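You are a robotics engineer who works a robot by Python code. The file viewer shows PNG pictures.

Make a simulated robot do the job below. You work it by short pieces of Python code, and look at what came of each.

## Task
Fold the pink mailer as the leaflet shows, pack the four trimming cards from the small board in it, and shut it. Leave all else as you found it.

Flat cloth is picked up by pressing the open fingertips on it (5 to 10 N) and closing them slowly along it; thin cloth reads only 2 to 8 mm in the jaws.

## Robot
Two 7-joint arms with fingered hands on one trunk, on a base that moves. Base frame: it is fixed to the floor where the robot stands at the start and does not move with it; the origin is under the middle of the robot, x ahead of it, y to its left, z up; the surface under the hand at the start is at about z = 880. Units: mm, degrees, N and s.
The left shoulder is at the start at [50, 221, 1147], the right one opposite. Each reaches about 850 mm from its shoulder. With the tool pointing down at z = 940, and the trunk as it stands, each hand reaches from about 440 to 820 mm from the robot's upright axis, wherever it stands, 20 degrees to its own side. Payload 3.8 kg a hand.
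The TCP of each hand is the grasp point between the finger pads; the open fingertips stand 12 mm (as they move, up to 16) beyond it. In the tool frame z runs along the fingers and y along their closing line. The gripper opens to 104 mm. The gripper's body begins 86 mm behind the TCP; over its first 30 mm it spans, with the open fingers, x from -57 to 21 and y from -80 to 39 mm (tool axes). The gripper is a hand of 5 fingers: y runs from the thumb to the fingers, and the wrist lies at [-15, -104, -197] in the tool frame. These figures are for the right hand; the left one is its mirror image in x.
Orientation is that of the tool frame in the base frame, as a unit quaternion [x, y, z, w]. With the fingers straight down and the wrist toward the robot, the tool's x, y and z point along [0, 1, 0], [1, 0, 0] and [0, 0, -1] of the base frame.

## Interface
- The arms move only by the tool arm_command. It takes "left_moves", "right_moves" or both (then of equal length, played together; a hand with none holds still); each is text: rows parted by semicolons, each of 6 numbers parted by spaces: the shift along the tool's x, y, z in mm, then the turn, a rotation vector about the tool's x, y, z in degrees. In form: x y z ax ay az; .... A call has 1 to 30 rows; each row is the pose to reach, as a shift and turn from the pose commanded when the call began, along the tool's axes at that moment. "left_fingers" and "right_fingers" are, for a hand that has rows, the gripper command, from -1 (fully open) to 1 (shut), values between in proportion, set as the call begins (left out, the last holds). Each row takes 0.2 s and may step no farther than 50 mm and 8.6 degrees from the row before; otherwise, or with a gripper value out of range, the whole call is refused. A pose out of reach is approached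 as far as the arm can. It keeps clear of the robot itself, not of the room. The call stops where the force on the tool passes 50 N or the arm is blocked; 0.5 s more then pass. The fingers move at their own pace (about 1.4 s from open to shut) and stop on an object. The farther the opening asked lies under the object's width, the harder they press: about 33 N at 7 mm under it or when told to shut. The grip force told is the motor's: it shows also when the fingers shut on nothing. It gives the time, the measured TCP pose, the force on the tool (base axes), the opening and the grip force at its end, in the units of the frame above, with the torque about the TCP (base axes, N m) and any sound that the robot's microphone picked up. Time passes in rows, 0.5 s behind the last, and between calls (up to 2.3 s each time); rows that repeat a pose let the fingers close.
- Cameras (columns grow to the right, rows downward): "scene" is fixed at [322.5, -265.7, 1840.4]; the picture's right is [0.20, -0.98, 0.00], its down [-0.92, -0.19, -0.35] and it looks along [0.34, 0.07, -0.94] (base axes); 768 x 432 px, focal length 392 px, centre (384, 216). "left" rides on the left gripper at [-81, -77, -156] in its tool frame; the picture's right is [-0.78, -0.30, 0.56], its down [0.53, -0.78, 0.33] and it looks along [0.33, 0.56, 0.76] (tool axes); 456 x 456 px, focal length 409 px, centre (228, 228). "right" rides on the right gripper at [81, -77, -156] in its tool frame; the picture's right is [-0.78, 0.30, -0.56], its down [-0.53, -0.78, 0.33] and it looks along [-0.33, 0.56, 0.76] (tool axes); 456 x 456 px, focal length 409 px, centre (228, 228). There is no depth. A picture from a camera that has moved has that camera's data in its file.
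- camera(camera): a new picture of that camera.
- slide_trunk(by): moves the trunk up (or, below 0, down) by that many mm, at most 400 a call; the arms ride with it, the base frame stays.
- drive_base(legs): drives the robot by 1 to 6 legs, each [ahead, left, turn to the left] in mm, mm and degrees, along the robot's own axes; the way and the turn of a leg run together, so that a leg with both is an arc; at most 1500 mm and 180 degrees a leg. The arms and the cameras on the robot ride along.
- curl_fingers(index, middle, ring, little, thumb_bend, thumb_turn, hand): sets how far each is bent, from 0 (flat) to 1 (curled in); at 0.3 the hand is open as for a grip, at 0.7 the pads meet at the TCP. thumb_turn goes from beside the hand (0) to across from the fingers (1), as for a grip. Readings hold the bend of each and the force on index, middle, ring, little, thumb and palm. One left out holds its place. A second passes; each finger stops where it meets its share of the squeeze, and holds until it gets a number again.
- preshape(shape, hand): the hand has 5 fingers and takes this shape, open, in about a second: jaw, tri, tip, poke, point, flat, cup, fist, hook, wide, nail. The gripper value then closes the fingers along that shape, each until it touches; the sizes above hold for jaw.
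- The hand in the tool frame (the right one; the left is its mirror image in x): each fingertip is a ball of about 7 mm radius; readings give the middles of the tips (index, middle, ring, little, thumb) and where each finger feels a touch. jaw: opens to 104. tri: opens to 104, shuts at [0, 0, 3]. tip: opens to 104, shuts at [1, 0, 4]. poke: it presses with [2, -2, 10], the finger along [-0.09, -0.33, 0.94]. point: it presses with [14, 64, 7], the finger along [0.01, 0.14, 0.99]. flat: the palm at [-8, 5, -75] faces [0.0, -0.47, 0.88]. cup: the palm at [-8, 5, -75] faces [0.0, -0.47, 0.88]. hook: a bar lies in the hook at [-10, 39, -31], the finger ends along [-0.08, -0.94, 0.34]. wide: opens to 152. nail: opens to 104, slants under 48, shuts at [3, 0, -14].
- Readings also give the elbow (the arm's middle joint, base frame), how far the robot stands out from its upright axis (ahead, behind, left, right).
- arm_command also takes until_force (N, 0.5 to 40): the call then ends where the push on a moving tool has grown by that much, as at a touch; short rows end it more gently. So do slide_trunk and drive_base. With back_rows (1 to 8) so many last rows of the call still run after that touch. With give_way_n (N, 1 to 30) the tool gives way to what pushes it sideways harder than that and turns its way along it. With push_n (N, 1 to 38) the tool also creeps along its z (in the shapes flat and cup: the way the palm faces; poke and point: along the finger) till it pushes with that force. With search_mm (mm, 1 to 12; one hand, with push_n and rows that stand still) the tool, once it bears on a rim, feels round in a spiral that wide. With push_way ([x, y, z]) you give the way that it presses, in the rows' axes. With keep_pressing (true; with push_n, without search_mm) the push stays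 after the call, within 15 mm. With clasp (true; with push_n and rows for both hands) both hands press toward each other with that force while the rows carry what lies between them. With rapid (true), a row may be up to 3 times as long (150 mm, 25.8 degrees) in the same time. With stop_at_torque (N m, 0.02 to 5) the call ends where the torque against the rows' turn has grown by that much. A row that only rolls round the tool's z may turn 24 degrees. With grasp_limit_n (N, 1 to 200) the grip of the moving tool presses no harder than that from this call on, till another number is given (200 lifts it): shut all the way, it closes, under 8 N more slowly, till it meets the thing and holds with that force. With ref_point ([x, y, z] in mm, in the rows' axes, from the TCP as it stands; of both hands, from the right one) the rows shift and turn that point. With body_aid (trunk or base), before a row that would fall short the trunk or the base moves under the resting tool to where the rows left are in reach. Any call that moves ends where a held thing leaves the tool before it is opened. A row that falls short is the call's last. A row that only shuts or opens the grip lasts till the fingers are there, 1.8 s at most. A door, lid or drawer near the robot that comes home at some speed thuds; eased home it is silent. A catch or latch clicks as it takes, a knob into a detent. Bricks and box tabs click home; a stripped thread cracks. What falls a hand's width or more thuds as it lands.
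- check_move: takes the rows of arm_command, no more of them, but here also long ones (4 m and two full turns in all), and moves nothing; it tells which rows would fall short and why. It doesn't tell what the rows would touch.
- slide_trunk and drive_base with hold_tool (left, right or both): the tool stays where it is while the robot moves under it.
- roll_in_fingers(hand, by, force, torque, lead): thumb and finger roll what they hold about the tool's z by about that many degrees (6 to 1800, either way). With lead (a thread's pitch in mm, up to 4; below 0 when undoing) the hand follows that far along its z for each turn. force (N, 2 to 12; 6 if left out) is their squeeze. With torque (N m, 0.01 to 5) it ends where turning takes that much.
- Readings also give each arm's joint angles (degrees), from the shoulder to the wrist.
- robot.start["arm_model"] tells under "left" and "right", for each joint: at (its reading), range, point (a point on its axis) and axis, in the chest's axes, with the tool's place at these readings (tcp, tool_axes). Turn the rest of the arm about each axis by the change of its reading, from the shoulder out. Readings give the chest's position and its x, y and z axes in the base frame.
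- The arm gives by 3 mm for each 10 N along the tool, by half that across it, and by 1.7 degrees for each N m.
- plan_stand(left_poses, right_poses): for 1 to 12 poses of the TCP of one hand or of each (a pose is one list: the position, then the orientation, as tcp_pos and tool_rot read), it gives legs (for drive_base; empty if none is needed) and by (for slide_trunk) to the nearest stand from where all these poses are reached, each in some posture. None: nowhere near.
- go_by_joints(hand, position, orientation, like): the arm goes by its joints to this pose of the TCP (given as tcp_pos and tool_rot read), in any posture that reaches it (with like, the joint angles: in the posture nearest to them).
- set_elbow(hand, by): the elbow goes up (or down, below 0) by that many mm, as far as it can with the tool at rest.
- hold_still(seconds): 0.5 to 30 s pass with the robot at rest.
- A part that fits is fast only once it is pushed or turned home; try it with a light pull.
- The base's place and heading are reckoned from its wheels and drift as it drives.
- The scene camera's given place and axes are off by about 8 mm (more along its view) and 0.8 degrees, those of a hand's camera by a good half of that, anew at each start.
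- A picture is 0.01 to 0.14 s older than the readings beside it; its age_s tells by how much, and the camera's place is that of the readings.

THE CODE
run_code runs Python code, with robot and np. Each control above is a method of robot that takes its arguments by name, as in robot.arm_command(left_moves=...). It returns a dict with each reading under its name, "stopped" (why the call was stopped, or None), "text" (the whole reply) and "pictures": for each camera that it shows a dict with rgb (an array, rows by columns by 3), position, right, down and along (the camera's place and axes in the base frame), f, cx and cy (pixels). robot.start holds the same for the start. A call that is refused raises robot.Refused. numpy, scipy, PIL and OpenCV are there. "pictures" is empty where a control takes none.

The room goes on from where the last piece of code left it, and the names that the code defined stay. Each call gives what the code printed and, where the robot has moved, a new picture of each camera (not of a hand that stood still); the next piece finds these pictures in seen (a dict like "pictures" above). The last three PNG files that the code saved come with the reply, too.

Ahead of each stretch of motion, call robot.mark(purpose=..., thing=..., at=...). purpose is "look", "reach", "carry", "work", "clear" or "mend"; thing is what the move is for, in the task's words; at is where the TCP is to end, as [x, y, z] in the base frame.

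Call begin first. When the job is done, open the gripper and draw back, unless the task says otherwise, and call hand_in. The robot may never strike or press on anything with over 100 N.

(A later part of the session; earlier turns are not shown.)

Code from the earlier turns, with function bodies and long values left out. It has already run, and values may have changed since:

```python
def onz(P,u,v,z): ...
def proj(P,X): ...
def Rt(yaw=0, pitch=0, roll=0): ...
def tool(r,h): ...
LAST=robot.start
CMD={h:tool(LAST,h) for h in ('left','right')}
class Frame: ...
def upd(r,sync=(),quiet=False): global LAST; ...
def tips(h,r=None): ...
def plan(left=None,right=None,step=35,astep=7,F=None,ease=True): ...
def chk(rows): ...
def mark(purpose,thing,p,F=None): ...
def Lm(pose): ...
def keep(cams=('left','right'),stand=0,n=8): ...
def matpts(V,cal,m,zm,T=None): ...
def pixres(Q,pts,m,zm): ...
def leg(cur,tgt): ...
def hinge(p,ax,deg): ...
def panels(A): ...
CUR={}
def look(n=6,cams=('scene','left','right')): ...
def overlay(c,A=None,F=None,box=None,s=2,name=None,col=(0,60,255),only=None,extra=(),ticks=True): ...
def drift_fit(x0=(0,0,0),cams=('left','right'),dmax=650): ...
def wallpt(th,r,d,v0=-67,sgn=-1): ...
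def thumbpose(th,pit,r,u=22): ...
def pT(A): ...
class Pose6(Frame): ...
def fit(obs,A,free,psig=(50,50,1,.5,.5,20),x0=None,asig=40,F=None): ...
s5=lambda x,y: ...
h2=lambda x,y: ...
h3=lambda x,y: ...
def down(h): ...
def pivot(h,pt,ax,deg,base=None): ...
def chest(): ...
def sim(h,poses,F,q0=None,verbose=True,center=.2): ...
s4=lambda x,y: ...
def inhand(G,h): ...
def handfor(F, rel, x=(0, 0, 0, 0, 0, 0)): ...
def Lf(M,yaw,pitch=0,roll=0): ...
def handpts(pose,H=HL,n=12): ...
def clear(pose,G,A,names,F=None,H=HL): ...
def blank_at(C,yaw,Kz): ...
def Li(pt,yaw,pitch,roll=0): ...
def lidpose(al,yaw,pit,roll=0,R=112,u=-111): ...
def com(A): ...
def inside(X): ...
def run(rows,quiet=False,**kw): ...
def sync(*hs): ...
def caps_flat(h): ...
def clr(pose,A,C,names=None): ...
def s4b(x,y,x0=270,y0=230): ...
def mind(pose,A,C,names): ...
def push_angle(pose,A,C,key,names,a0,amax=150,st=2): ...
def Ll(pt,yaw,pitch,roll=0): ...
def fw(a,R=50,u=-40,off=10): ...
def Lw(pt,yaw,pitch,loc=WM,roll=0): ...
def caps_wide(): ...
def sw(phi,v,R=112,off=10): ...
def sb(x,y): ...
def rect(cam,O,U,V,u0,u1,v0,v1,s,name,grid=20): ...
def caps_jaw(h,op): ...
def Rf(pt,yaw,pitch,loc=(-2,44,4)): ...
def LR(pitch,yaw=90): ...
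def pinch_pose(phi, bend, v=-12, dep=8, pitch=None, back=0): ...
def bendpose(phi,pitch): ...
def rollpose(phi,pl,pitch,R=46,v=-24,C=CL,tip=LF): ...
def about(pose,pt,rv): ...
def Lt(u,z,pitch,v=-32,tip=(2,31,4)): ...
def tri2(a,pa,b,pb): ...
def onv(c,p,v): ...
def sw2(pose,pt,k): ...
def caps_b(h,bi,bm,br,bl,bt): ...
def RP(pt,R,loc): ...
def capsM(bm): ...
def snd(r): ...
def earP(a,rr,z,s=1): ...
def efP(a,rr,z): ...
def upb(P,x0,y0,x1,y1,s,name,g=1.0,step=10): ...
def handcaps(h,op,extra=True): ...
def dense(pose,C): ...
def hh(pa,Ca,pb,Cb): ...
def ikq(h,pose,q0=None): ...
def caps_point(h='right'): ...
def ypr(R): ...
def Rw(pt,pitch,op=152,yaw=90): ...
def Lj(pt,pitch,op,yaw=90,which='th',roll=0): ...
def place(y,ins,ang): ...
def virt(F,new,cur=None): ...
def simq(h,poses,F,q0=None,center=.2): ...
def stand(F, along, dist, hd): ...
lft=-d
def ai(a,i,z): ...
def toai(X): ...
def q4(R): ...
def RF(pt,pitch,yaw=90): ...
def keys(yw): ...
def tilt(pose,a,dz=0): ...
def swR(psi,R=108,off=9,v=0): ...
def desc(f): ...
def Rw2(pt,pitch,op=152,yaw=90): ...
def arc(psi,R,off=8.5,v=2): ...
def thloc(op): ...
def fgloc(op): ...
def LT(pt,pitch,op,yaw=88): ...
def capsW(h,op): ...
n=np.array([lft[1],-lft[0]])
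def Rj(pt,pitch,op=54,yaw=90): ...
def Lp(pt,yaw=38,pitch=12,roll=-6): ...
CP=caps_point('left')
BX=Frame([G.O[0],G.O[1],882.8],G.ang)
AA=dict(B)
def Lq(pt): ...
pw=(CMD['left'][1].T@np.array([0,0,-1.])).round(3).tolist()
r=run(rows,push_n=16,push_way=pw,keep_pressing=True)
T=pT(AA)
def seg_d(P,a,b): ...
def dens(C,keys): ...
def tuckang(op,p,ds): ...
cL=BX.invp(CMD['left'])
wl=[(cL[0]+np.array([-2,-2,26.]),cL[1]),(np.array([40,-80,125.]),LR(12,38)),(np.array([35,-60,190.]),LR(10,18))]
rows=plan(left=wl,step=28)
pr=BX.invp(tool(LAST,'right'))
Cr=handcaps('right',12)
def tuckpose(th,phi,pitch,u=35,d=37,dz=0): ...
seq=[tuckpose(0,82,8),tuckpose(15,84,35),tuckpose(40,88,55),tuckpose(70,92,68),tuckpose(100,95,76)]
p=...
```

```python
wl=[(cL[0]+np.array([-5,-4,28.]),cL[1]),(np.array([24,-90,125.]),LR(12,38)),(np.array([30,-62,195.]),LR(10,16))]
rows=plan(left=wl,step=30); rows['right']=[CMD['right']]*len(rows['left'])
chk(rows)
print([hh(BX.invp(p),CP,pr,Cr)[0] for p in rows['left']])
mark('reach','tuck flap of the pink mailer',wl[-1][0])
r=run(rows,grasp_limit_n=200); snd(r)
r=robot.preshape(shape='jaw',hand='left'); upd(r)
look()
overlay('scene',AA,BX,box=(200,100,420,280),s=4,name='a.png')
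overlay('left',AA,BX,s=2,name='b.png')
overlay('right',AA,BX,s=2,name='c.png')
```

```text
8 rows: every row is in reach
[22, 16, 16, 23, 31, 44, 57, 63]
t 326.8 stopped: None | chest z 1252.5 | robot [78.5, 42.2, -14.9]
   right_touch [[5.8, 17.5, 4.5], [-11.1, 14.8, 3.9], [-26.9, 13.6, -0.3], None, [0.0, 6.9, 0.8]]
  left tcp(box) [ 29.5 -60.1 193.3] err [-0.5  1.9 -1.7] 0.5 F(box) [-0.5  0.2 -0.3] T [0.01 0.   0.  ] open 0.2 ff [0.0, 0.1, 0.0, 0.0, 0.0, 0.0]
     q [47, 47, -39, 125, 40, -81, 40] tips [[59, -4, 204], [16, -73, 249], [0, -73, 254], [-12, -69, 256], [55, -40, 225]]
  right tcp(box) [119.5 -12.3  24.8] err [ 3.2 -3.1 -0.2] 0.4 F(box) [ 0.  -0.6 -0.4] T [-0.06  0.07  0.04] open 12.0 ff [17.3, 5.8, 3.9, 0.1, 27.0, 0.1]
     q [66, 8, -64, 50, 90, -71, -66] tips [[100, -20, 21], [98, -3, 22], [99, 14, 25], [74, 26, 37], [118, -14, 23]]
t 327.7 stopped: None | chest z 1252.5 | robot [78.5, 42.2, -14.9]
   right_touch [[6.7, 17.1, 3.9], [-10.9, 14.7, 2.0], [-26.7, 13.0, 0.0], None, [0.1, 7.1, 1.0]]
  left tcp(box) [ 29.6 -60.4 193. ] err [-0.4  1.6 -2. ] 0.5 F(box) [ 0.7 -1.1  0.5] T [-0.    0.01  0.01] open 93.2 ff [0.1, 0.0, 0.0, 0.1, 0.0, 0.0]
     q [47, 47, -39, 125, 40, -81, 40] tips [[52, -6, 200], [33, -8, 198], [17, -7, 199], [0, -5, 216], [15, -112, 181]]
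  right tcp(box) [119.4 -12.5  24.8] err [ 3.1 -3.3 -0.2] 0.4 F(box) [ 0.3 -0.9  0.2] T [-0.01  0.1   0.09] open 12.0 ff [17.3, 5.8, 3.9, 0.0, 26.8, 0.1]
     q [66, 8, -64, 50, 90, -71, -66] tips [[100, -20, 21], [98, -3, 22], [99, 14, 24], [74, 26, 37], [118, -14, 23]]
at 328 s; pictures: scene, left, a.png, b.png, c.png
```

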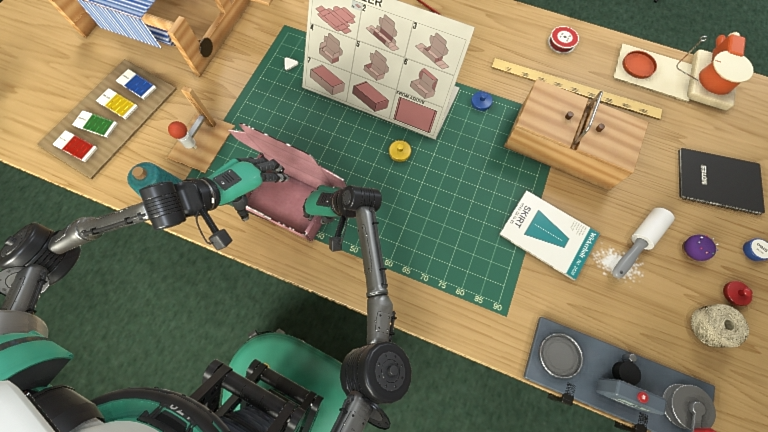

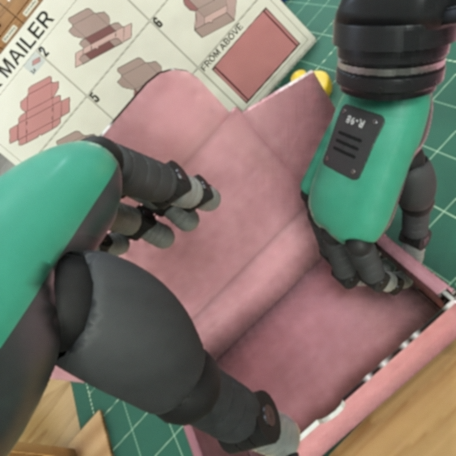

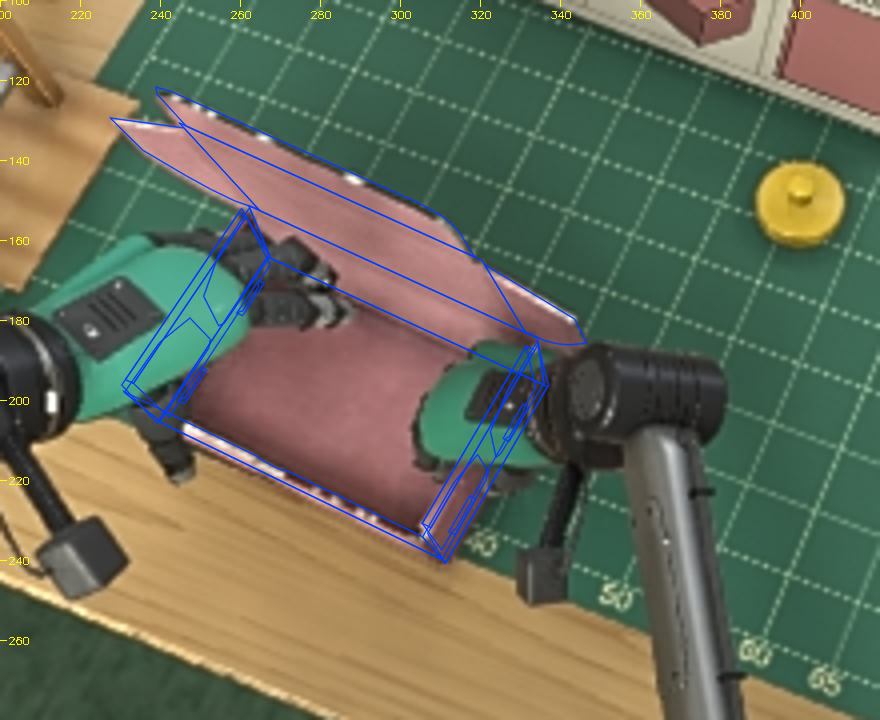

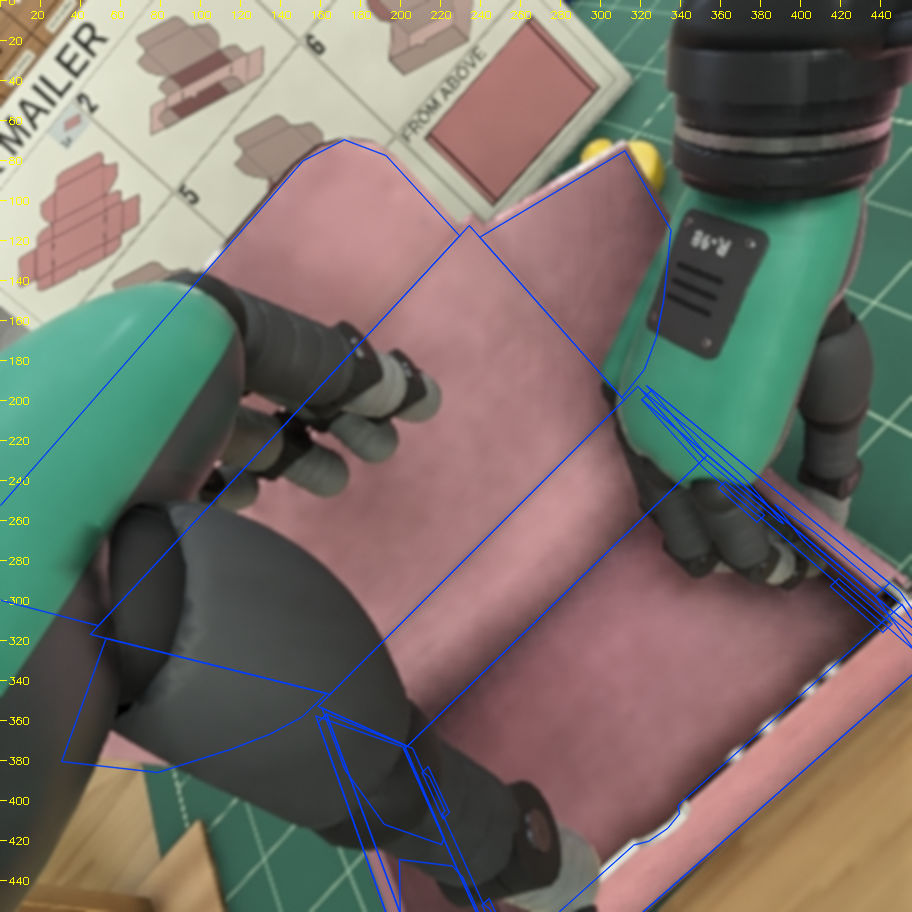

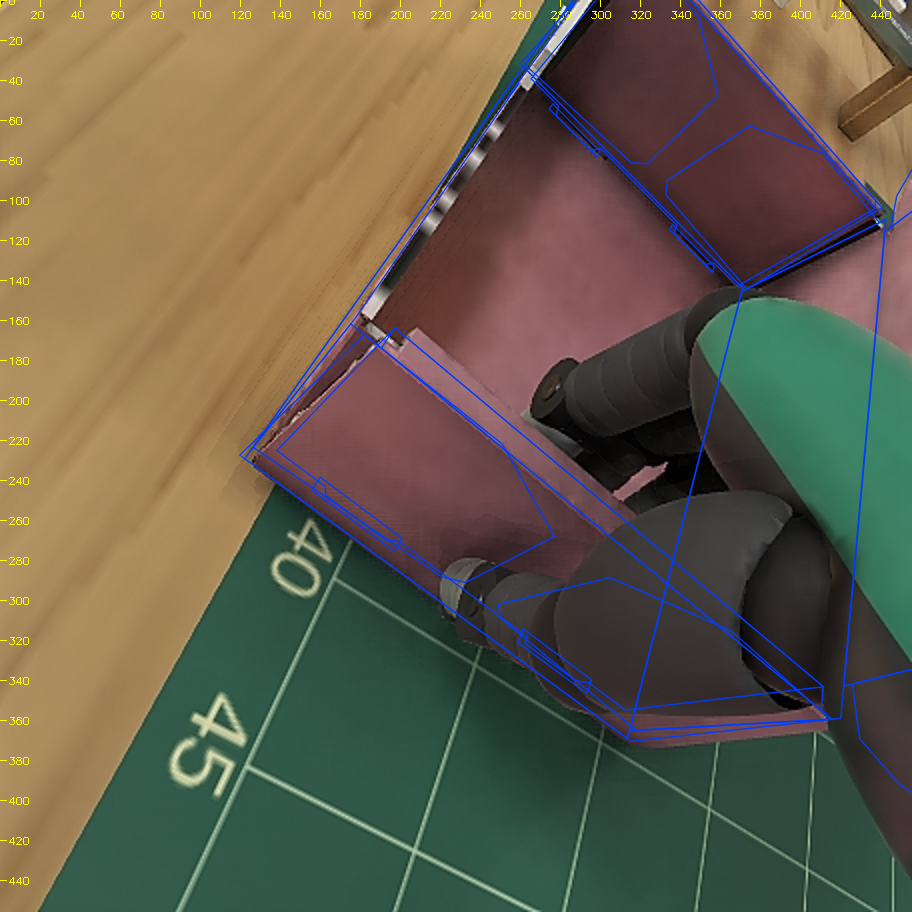

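```python
g0=tuckpose(0,82,8)
wl=[(np.array([33,-22,252.]),LR(9,7)),(np.array([35,18,272.]),LR(8,2)),(np.array([35,44,264.]),LR(8,0)),(g0[0]+np.array([0,-1,1]),g0[1])]
rows=plan(left=wl,step=24); chk(rows)
for i,p in enumerate(rows['left']):
    a=BX.invp(p); op=max(44,100-73*0.2*(i+1)); print(a[0].round(),op,mind(a,AA,handcaps('left',op),['lid','tuck','wingR'])[0])
mark('reach','tuck flap of the pink mailer',g0[0])
r=run(rows,left_fingers=1-2*44/104); snd(r)
look()
overlay('left',AA,BX,s=2,name='b.png')
```

```text
9 rows: every row is in reach
[ 30. -58. 205.] 85.4 34.0
[ 31. -47. 224.] 70.8 30.0
[ 32. -34. 241.] 56.199999999999996 25.0
[ 33. -17. 256.] 44 22.0
[ 34.   1. 268.] 44 17.0
[ 35.  22. 272.] 44 16.0
[ 35.  43. 265.] 44 21.0
[ 35.  49. 244.] 44 20.0
[ 35.  49. 233.] 44 19.0
t 330.2 stopped: None | chest z 1254.5 | robot [78.5, 42.2, -14.9]
   right_touch [[5.5, 17.2, 4.2], [-10.8, 15.0, 3.6], [-25.9, 13.4, 0.5], None, [-0.3, 6.4, 1.2]]
  left tcp(box) [ 34.8  49.7 231.9] err [-0.2  0.7 -1.3] 0.5 F(box) [ 0.1 -1.2 -0.1] T [-0.03  0.02  0.01] open 43.8 ff [0.0, 0.1, 0.0, 0.0, 0.1, 0.0]
     q [64, 30, -46, 97, 32, -88, 43] tips [[41, 79, 232], [23, 79, 232], [7, 80, 236], [-8, 80, 248], [35, 20, 225]]
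  right tcp(box) [119.4 -12.5  24.7] err [ 3.1 -3.3 -0.3] 0.4 F(box) [-0.2  0.1  0.1] T [-0.04  0.06  0.04] open 12.0 ff [17.5, 4.9, 4.6, 0.0, 27.1, 0.0]
     q [66, 8, -64, 50, 90, -71, -66] tips [[100, -20, 21], [98, -3, 22], [99, 13, 25], [74, 26, 37], [118, -13, 23]]
at 330 s; pictures: scene, left, b.png
```

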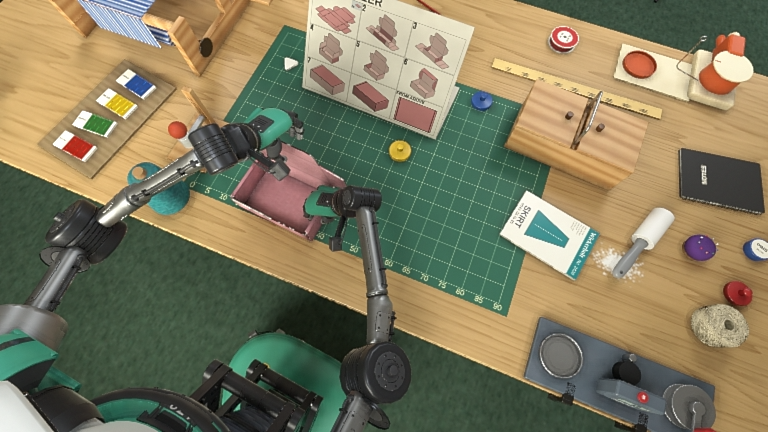

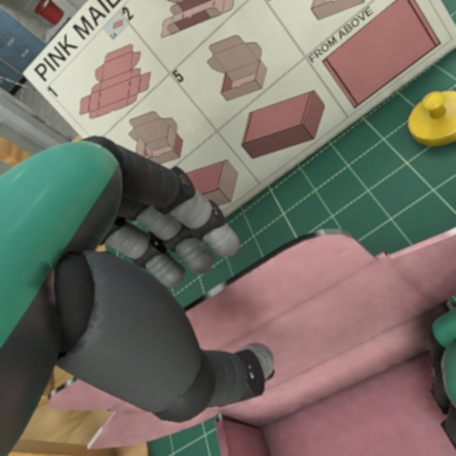

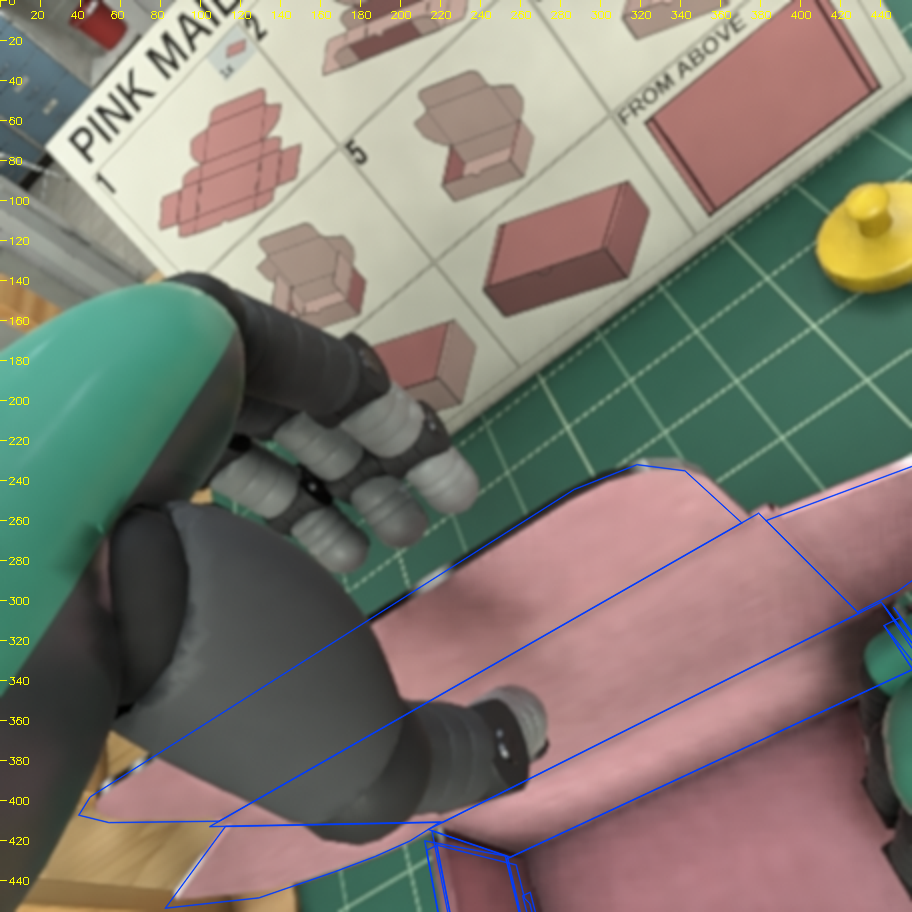

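```python
mark('work','tuck flap of the pink mailer',g0[0])
r=run({'left':[CMD['left']]*3},left_fingers=1,grasp_limit_n=200); snd(r)
print(r['left_fingertips'],r['left_bend'])
look()
overlay('left',AA,BX,s=2,name='b.png')
```

```text
t 332.6 stopped: None | chest z 1254.5 | robot [78.5, 42.2, -14.9]
   left_mean force [-0.04, -0.03, 0.19]
   left_touch [[-5.5, -3.2, 4.7], [12.6, -2.1, 3.4], [26.7, -2.4, -0.1], [43.2, -2.7, -11.7], [0.0, -4.3, 2.5]]
   right_mean force [-0.15, -0.08, -0.06]
   right_touch [[6.4, 17.1, 4.4], [-11.0, 15.3, 3.5], [-27.5, 13.6, -0.2], None, [-0.1, 6.7, 0.9]]
  left tcp(box) [ 34.7  49.8 232.1] err [-0.3  0.8 -1.1] 0.4 F(box) [-0.9  0.2  0.4] T [ 0.03  0.05 -0.14] open 0.0 ff [17.8, 8.6, 3.1, 2.1, 31.8, 0.0]
     q [64, 30, -46, 97, 32, -88, 43] tips [[40, 52, 228], [21, 52, 229], [8, 52, 233], [-9, 50, 244], [35, 40, 228]]
  right tcp(box) [119.6 -12.3  24.6] err [ 3.3 -3.1 -0.4] 0.4 F(box) [ 0.8 -0.6  0.2] T [0.01 0.05 0.15] open 11.9 ff [15.9, 5.5, 5.9, 0.0, 27.9, 0.0]
     q [66, 8, -64, 50, 90, -71, -66] tips [[100, -20, 21], [99, -3, 22], [98, 13, 25], [74, 26, 37], [118, -13, 23]]
[[-5.0, 2.0, 4.0], [13.4, 1.6, 3.1], [26.8, 2.2, -0.3], [43.7, 1.3, -12.0], [-0.5, -10.4, 2.4]] [0.71, 0.71, 0.71, 0.72, 0.68, 1.0]
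at 333 s; pictures: scene, left, b.png
```

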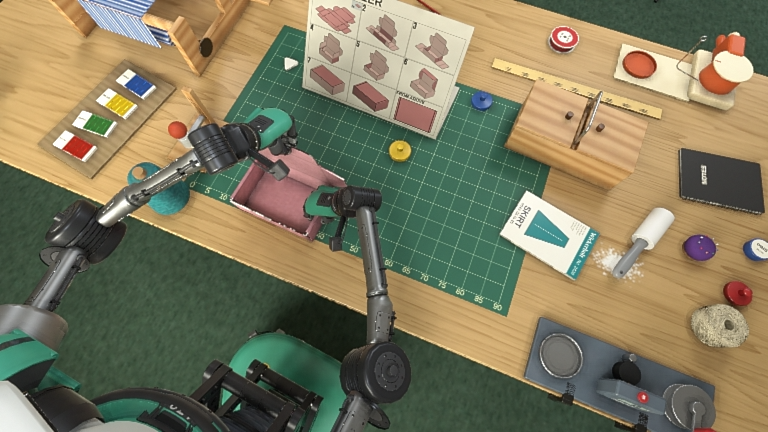

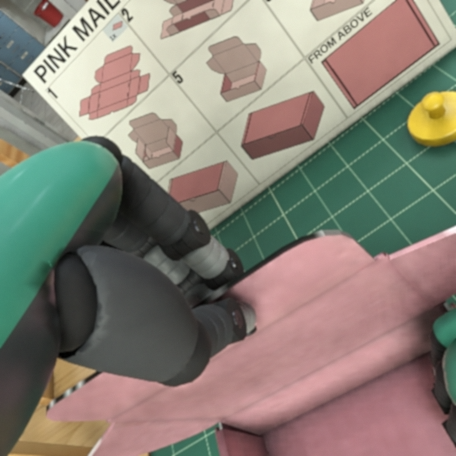

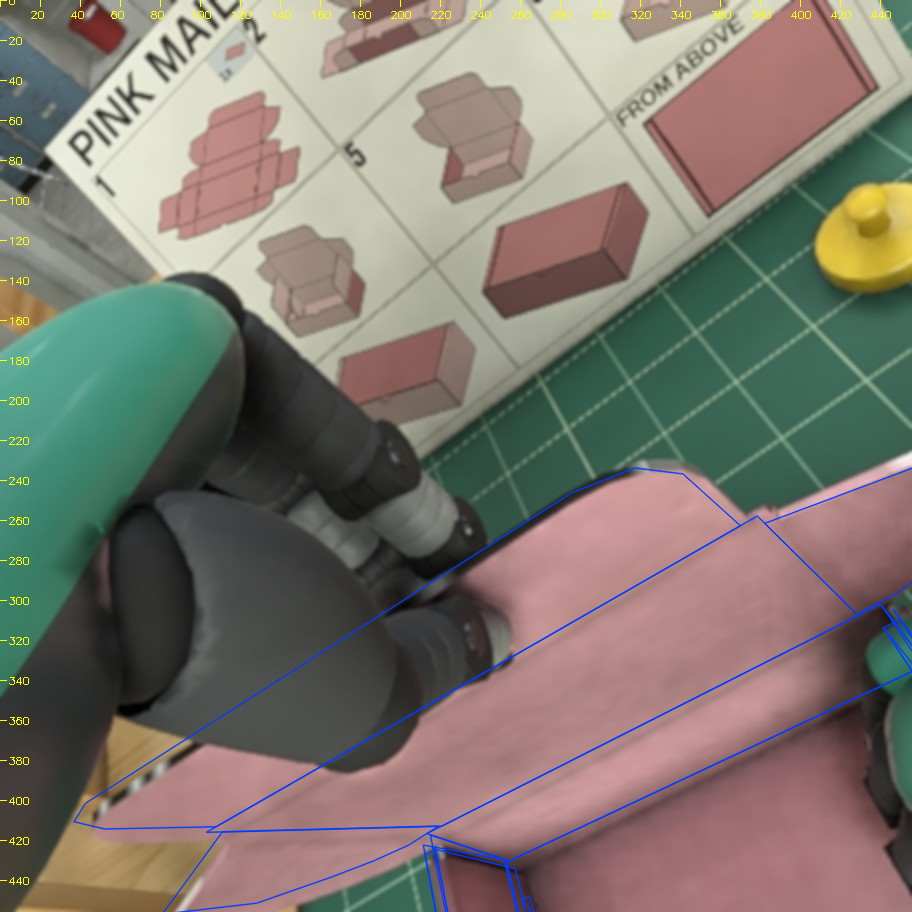

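```python
def tuckpose(th,phi,pitch,dz=0,u=35,d=37.3):
    H=np.array([73.7,63.4]); a=np.radians(90-phi); b=a+np.radians(th)
    c=H+130*np.array([-np.sin(a),np.cos(a)]); P=c+d*np.array([-np.sin(b),np.cos(b)])
    return RP((u,P[0],P[1]+dz),LR(pitch,0),np.array([0,-4,3.3]))
print(tuckpose(0,80.5,8)[0],BX.invp(CMD['left'])[0])
wl=[tuckpose(10,83,28,-1),tuckpose(28,86,47,-2),tuckpose(55,90,62,-2)]
rows=plan(left=wl,step=10,astep=6); chk(rows)
print([BX.invp(p)[0].round().tolist() for p in rows['left']])
mark('work','tuck flap of the pink mailer',wl[-1][0])
r=run(rows); snd(r)
look()
A_=dict(AA,lid=5,tuck=55)
overlay('left',A_,BX,s=2,name='b.png')
overlay('scene',A_,BX,box=(160,90,400,280),s=4,name='a.png')
```

```text
[ 35.    49.59 232.23] [ 35.    48.97 233.24]
11 rows: every row is in reach
[[35.0, 49.0, 233.0], [35.0, 49.0, 233.0], [35.0, 49.0, 233.0], [35.0, 49.0, 232.0], [35.0, 49.0, 231.0], [35.0, 47.0, 230.0], [35.0, 46.0, 229.0], [35.0, 45.0, 227.0], [35.0, 44.0, 224.0], [35.0, 43.0, 220.0], [35.0, 42.0, 218.0]]
t 335.4 stopped: None | chest z 1254.1 | robot [78.5, 42.2, -14.9]
   left_touch [[-6.1, -1.7, 2.6], [12.2, -1.9, 3.1], [26.2, -2.1, -0.6], [43.7, 0.1, -12.0], [0.2, -4.6, 3.4]]
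   right_touch [[6.0, 17.6, 4.2], [-10.2, 14.9, 2.7], [-26.6, 13.6, -0.1], None, [-0.7, 7.4, 0.8]]
  left tcp(box) [ 35.5  40.1 218.6] err [ 0.5 -2.   0.7] 0.9 F(box) [-1.3 -2.6  4.1] T [-0.18  0.32 -0.14] open 0.0 ff [19.6, 7.4, 3.8, 6.2, 36.3, 0.0]
     q [35, 41, -52, 115, -42, -55, 83] tips [[41, 44, 218], [22, 44, 219], [9, 41, 221], [-8, 32, 228], [36, 37, 208]]
  right tcp(box) [118.1 -11.3  26.1] err [ 1.7 -2.1  1.1] 0.6 F(box) [0.7 2.5 1.8] T [-0.09  0.11  0.02] open 11.9 ff [16.9, 5.2, 5.2, 0.0, 28.1, 0.1]
     q [66, 8, -64, 50, 90, -71, -66] tips [[98, -19, 22], [97, -2, 24], [97, 15, 26], [72, 28, 38], [116, -12, 25]]
at 336 s; pictures: scene, left, b.png, a.png
```

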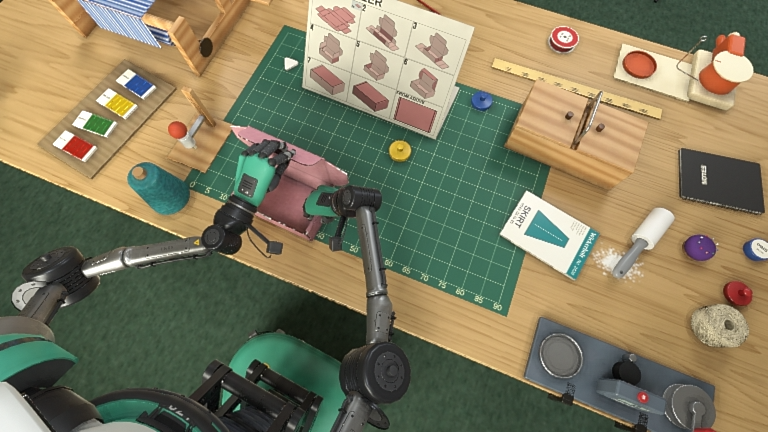

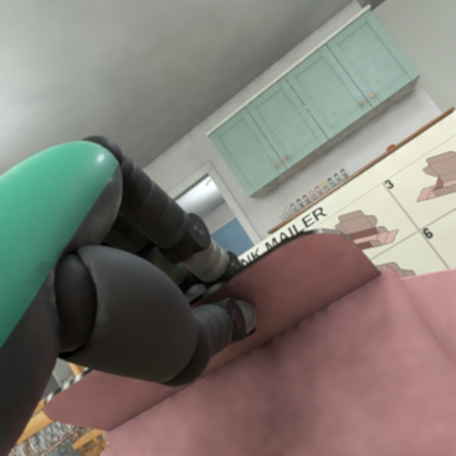

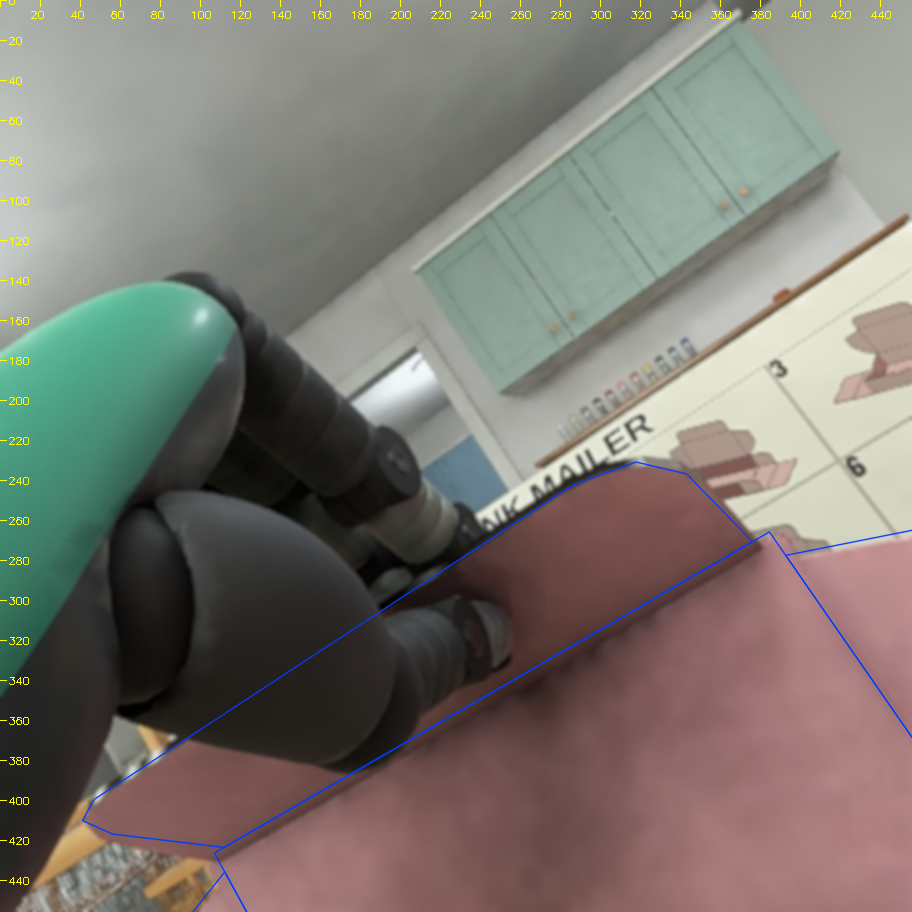

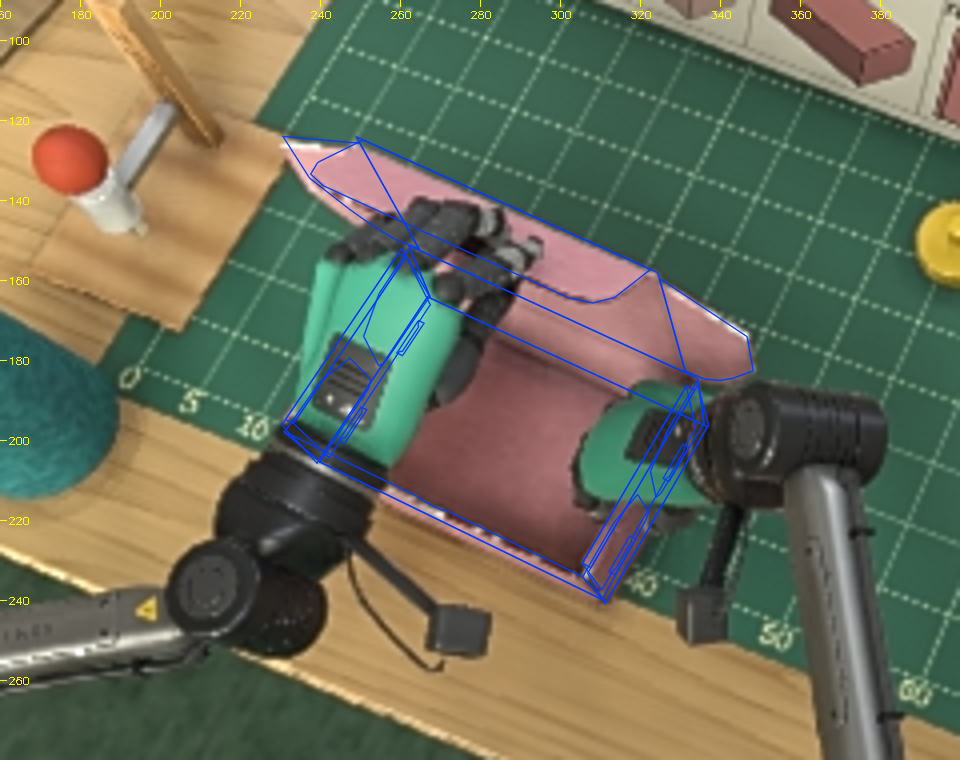

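```python
wl=[tuckpose(80,93,76,-2),tuckpose(105,96,88,-2)]
rows=plan(left=wl,step=8,astep=6); chk(rows)
sim('left',wl,BX)
print([BX.invp(p)[0].round().tolist() for p in rows['left']], hh(wl[-1],handcaps('left',4),pr,Cr))
mark('work','tuck flap of the pink mailer',wl[-1][0])
r=run(rows); snd(r)
look()
A_=dict(AA,lid=-1,tuck=105)
overlay('left',A_,BX,s=2,name='b.png')
overlay('scene',A_,BX,box=(160,90,400,280),s=4,name='a.png')
```

```text
6 rows: every row is in reach
  e0 m39 [28, 36, -51, 105, -75, -52, 104] reach 425 elbow [-221. -399.  151.]
  e0 m49 [30, 32, -55, 92, -96, -60, 123] reach 474 elbow [-203. -390.  145.]
[[35.0, 42.0, 216.0], [35.0, 42.0, 211.0], [35.0, 42.0, 205.0], [35.0, 43.0, 199.0], [35.0, 46.0, 192.0], [35.0, 47.0, 189.0]] (46, 'e', 'b1')
t 337.3 stopped: None | chest z 1253.4 | robot [78.5, 42.2, -14.9]
   left_touch [[-5.5, -1.7, 3.2], [10.2, -2.6, 4.3], [26.5, -1.6, 0.5], [42.8, -3.6, -11.9], [0.1, -4.8, 1.3]]
   right_touch [[5.5, 17.4, 4.7], [-10.2, 14.5, 2.8], [-27.0, 13.5, 0.1], None, [0.0, 6.3, 1.5]]
  left tcp(box) [ 35.1  46.2 191.8] err [ 0.1 -1.1  2.8] 0.7 F(box) [-0.7 -2.1  5.7] T [0.04 0.23 0.02] open 0.0 ff [19.8, 9.3, 4.5, 2.8, 30.8, 0.0]
     q [33, 34, -59, 93, -93, -62, 123] tips [[40, 50, 194], [25, 49, 193], [8, 46, 194], [-8, 33, 193], [35, 49, 183]]
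  right tcp(box) [117.8 -11.6  26.2] err [ 1.5 -2.4  1.2] 0.5 F(box) [0.2 2.2 1.9] T [-0.09  0.09  0.05] open 11.9 ff [17.3, 5.1, 5.2, 0.0, 27.8, 0.1]
     q [66, 8, -64, 50, 90, -71, -66] tips [[98, -19, 22], [97, -2, 24], [96, 14, 26], [72, 27, 38], [116, -12, 25]]
at 337 s; pictures: scene, left, b.png, a.png
```

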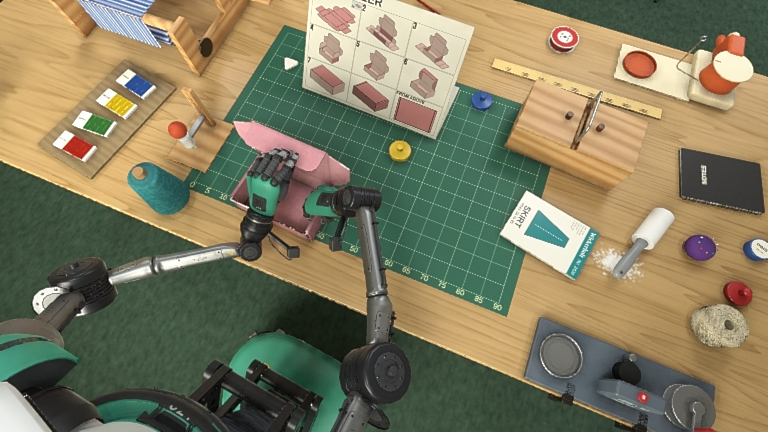

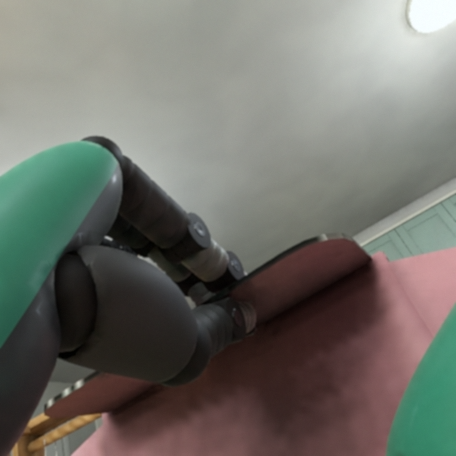

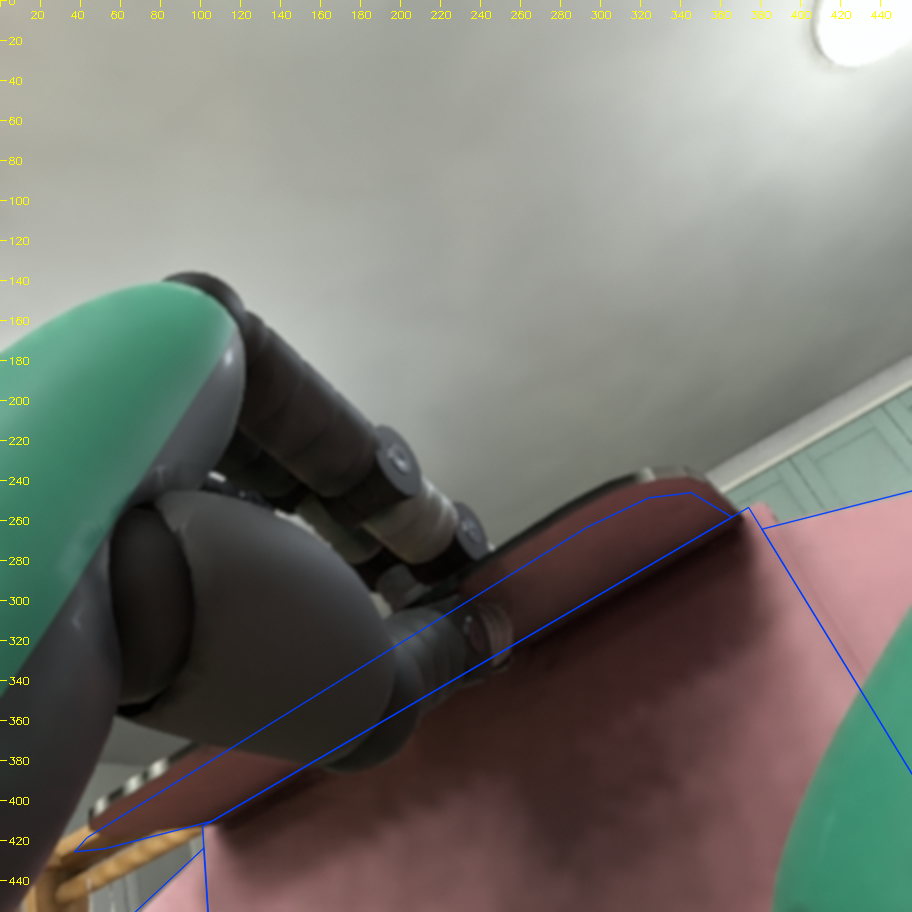

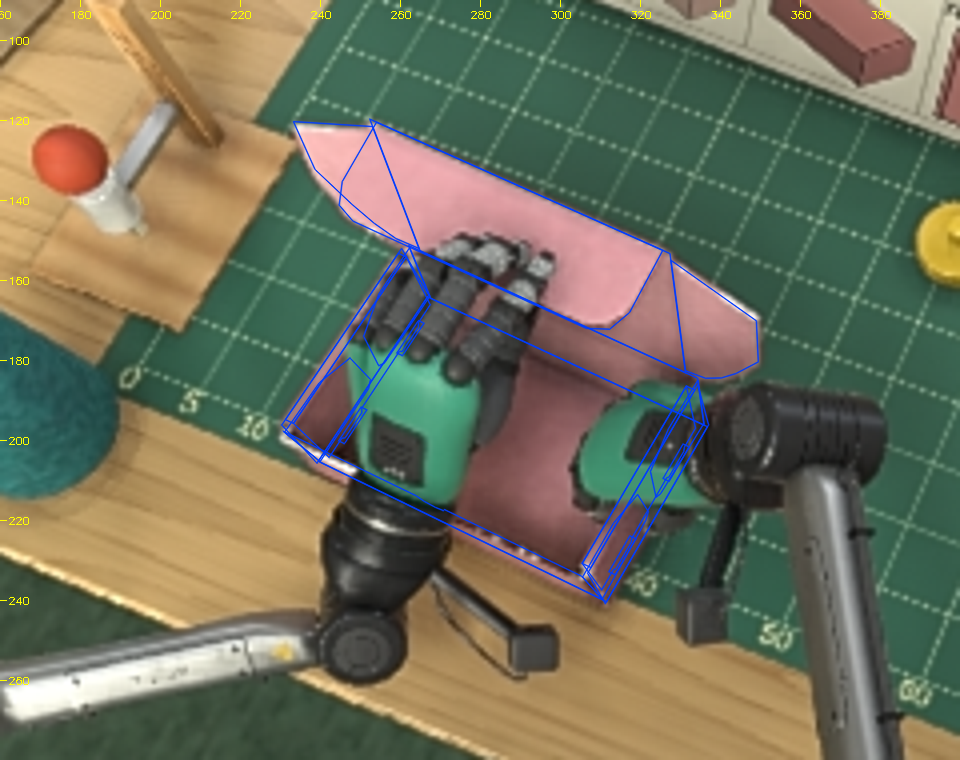

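```python
look(10,('scene',))
upb(CUR['scene'],30,45,190,190,6,'a.png')
upb(CUR['scene'],110,70,250,225,6,'b.png')
```

```text
at 337 s; pictures: a.png, b.png
```

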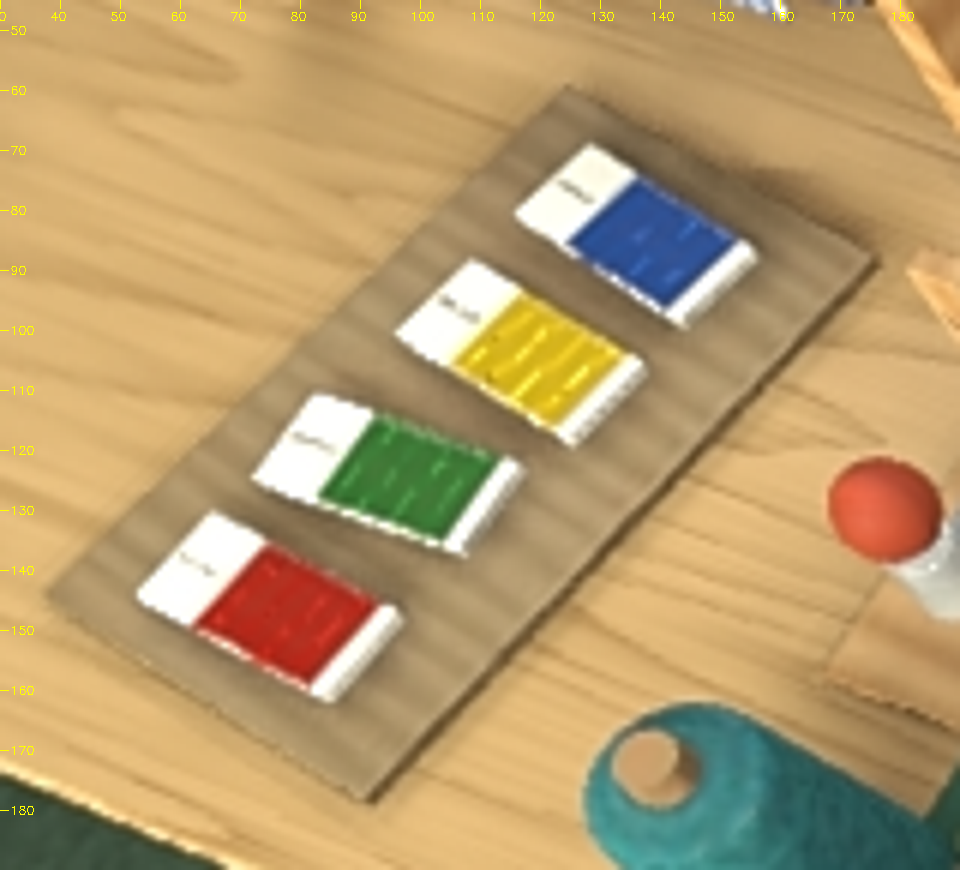

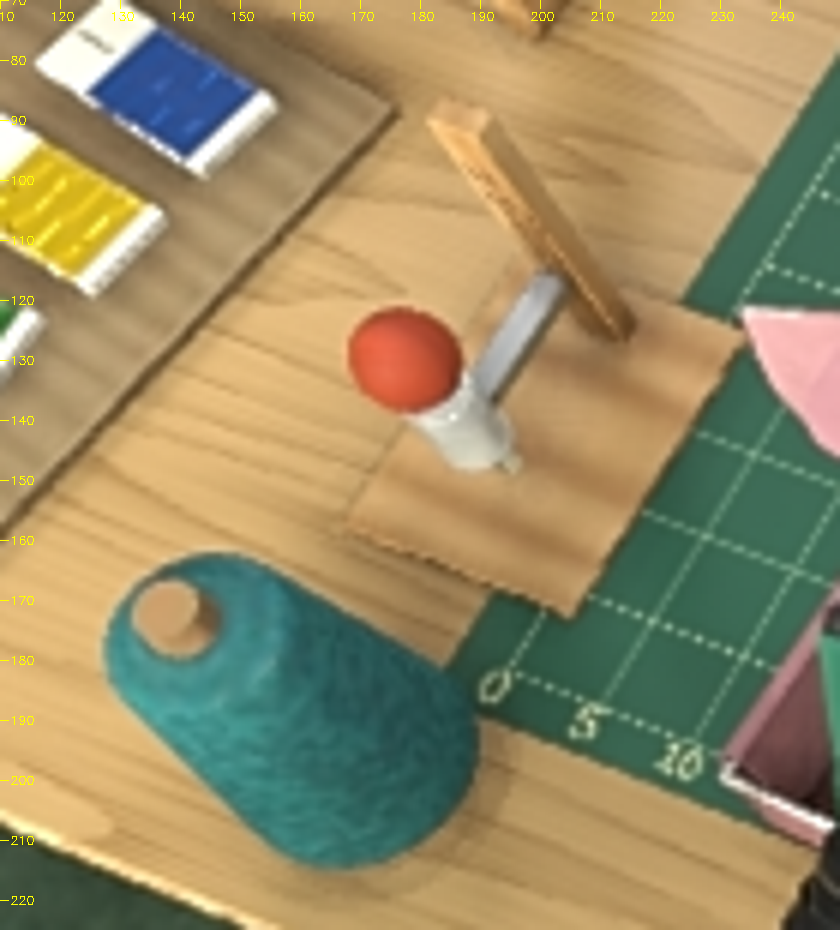

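```python
S=CUR['scene']
def height(base,top,z0=880):
    b=np.array(onz(S,*base,z0)); best=min(np.arange(0,400,1.),key=lambda h:np.linalg.norm(proj(S,b+np.array([0,0,h]))-np.array(top)))
    return toai(b),best,np.linalg.norm(proj(S,b+np.array([0,0,best]))-np.array(top)).round(1)
print('cone',height((167,193),(138,173)),'post',height((211,123),(187,89),888),'ball',height((199,151),(177,130),888))
CP_={'red':[(52.5,143.5),(65.5,130),(95.5,146.5),(82.5,160.5)],'green':[(72,124.5),(82.5,110.5),(115.5,121.5),(105.5,136)],'yellow':[(95.5,100.5),(108.5,88),(136,105),(123.5,118)],'blue':[(115.5,80.5),(128.5,69),(154.5,85.5),(142,98)]}
CARD={}
for k,v in CP_.items():
    P=np.array([onz(S,*p,897) for p in v]); c=P.mean(0); L=(P[0]+P[1]-P[2]-P[3])/2; W=(P[1]+P[2]-P[0]-P[3])/2
    ang=np.degrees(np.arctan2(-L[0],L[1])); CARD[k]=(c,ang)
    print(k,c.round(),toai(c),'L %.1f W %.1f'%(np.linalg.norm(L),np.linalg.norm(W)),'heading %.1f / %.1f'%(ang,np.degrees(np.arctan2(W[1],W[0]))))
print([toai(onz(S,*p,888)).tolist() for p in [(38,144),(125,59.5),(176,88),(92,178)]])
print(toai(BX.O),BX.ang,toai(LAST['robot x, y, heading'][:2]),LAST['stands out'],LAST['trunk travel left (down, up)'])
```

```text
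cone (array([388.,  85.]), np.float64(127.0), np.float64(2.0)) post (array([388., 314.]), np.float64(147.0), np.float64(0.3)) ball (array([372., 224.]), np.float64(113.0), np.float64(2.8))
red [675. 669. 897.] [687. 106.] L 107.8 W 48.8 heading -16.1 / -16.6
green [751. 649. 897.] [680. 184.] L 107.0 W 49.1 heading -7.2 / -7.5
yellow [826. 619. 897.] [665. 263.] L 108.3 W 50.4 heading -19.8 / -18.6
blue [901. 595. 897.] [654. 341.] L 106.4 W 50.6 heading -21.4 / -20.7
[[788.0, 72.0], [741.0, 406.0], [544.0, 377.0], [589.0, 44.0]]
[ 81. 189.] -13.750348331120074 [ -36. -370.] [621.0, 358.0, 443.0, 323.0] [-325.0, 132.0]
at 337 s; pictures: none, as the robot has not moved
```

```python
def cardpose(k,pitch=8,z=893,du=0):
    c,ang=CARD[k]; F=Frame([c[0],c[1],z],ang); return F.w((np.array([du,0,0.]),LR(pitch,0)))
def test(da,di,dz):
    sh=np.r_[lft*da+n*di,dz]; F=Frame(BX.O-sh,BX.ang); print('--',da,di,dz)
    seq=[(np.array([-100,-60,230.]),LR(20,0))]
    for k in ('red','blue'):
        p=BX.invp(cardpose(k)); seq+=[(p[0]+np.array([0,0,150]),p[1]),p]
    seq+=[(np.array([-300,-50,200.]),LR(10,0)),(np.array([-15,-15,120.]),LR(15,0)),(np.array([-15,-5,12.]),LR(10,0)),(np.array([-170,30,125.]),LR(15,90)),(np.array([-130,-10,85.]),LR(15,90))]
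    sim('left',seq,F)
    sim('right',[BX.invp(CMD['right']),(np.array([170,30,125.]),Rt(90,15)),(np.array([130,-10,85.]),Rt(90,15))],F)
test(300,0,0); test(300,0,-70); test(350,0,-40)
```

```text
-- 300 0 0
  e0 m16 [44, -1, -45, 109, -12, -99, 42] reach 409 elbow [-340. -335.  166.]
  e0 m30 [-18, 60, 34, 114, 64, -66, 5] reach 387 elbow [-632. -562.  237.]
  e0 m39 [-16, 46, 20, 105, 53, -51, -5] reach 425 elbow [-589. -577.  176.]
  e0 m48 [63, 39, -23, 50, 54, -62, -19] reach 588 elbow [-541. -325.  275.]
  e0 m29 [57, 31, -22, 31, 59, -45, -34] reach 613 elbow [-510. -318.  244.]
  e0 m24 [53, 46, -44, 120, 33, -88, 52] reach 362 elbow [-563. -360.  246.]
  e0 m24 [71, 1, -80, 79, 17, -82, 78] reach 516 elbow [-342. -270.  268.]
  e0 m20 [63, -3, -82, 64, 14, -70, 78] reach 557 elbow [-321. -291.  230.]
  e0 m39 [72, 16, -55, 44, 104, -76, -73] reach 597 elbow [-422. -269.  282.]
  e0 m41 [62, 18, -54, 59, 98, -69, -66] reach 569 elbow [-432. -288.  240.]
  e0 m27 [67, 31, -56, 39, 98, -88, -96] reach 605 elbow [ 204. -310.  268.]
  e119 m15 [68, 33, -32, 23, 94, -100, -92] reach 619 elbow [ 223. -316.  285.]
  e0 m18 [64, 31, -36, 36, 97, -97, -95] reach 608 elbow [ 213. -317.  267.]
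-- 300 0 -70
  e0 m8 [55, -3, -42, 107, -6, -107, 41] reach 417 elbow [-329. -301.  141.]
  e0 m30 [50, 108, -48, 114, 92, -42, 14] reach 388 elbow [-656. -577.  359.]
  e0 m33 [42, 100, -63, 111, 68, -22, 28] reach 401 elbow [-663. -546.  328.]
  e0 m47 [78, 46, -47, 49, 70, -62, -13] reach 588 elbow [-563. -326.  263.]
  e0 m42 [63, 43, -45, 44, 72, -47, -20] reach 597 elbow [-551. -333.  205.]
  e0 m26 [79, 52, -61, 118, 49, -86, 59] reach 370 elbow [-583. -344.  266.]
  e0 m25 [90, 2, -89, 82, 35, -82, 84] reach 509 elbow [-348. -252.  284.]
  e0 m23 [77, 0, -89, 71, 28, -75, 81] reach 539 elbow [-334. -264.  219.]
  e0 m36 [78, 17, -55, 47, 106, -79, -66] reach 591 elbow [-429. -263.  241.]
  e0 m43 [68, 20, -54, 63, 100, -72, -59] reach 559 elbow [-442. -278.  198.]
  e0 m24 [72, 36, -59, 48, 102, -91, -88] reach 591 elbow [ 225. -314.  224.]
  e95 m11 [76, 34, -37, 24, 98, -104, -88] reach 619 elbow [ 225. -307.  249.]
  e0 m16 [69, 36, -41, 44, 104, -99, -87] reach 598 elbow [ 232. -319.  221.]
-- 350 0 -40
  e0 m12 [56, -7, -48, 99, -9, -103, 47] reach 447 elbow [-357. -308.  172.]
  e0 m23 [46, 105, -47, 121, 78, -41, 29] reach 359 elbow [-709. -564.  381.]
  e0 m29 [37, 95, -61, 115, 46, -26, 49] reach 384 elbow [-713. -530.  336.]
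  e0 m56 [73, 46, -48, 58, 66, -59, -4] reach 571 elbow [-612. -332.  272.]
  e0 m48 [60, 41, -48, 50, 67, -43, -10] reach 587 elbow [-594. -338.  219.]
  e0 m27 [77, 44, -65, 116, 43, -88, 64] reach 378 elbow [-600. -321.  280.]
  e0 m15 [85, -8, -88, 68, 30, -80, 82] reach 547 elbow [-344. -267.  290.]
  e0 m10 [72, -13, -87, 54, 23, -70, 79] reach 580 elbow [-322. -289.  232.]
  e0 m32 [77, 9, -56, 41, 103, -75, -68] reach 602 elbow [-439. -262.  265.]
  e0 m35 [68, 12, -56, 56, 97, -69, -60] reach 575 elbow [-451. -276.  221.]
  e0 m21 [73, 32, -58, 31, 100, -94, -101] reach 613 elbow [ 160. -307.  256.]
  e201 m11 [64, 41, -28, 25, 97, -104, -85] reach 618 elbow [ 205. -343.  243.]
  e1 m11 [77, 29, -38, 16, 94, -104, -104] reach 622 elbow [ 152. -297.  282.]
at 337 s; pictures: none, as the robot has not moved
```

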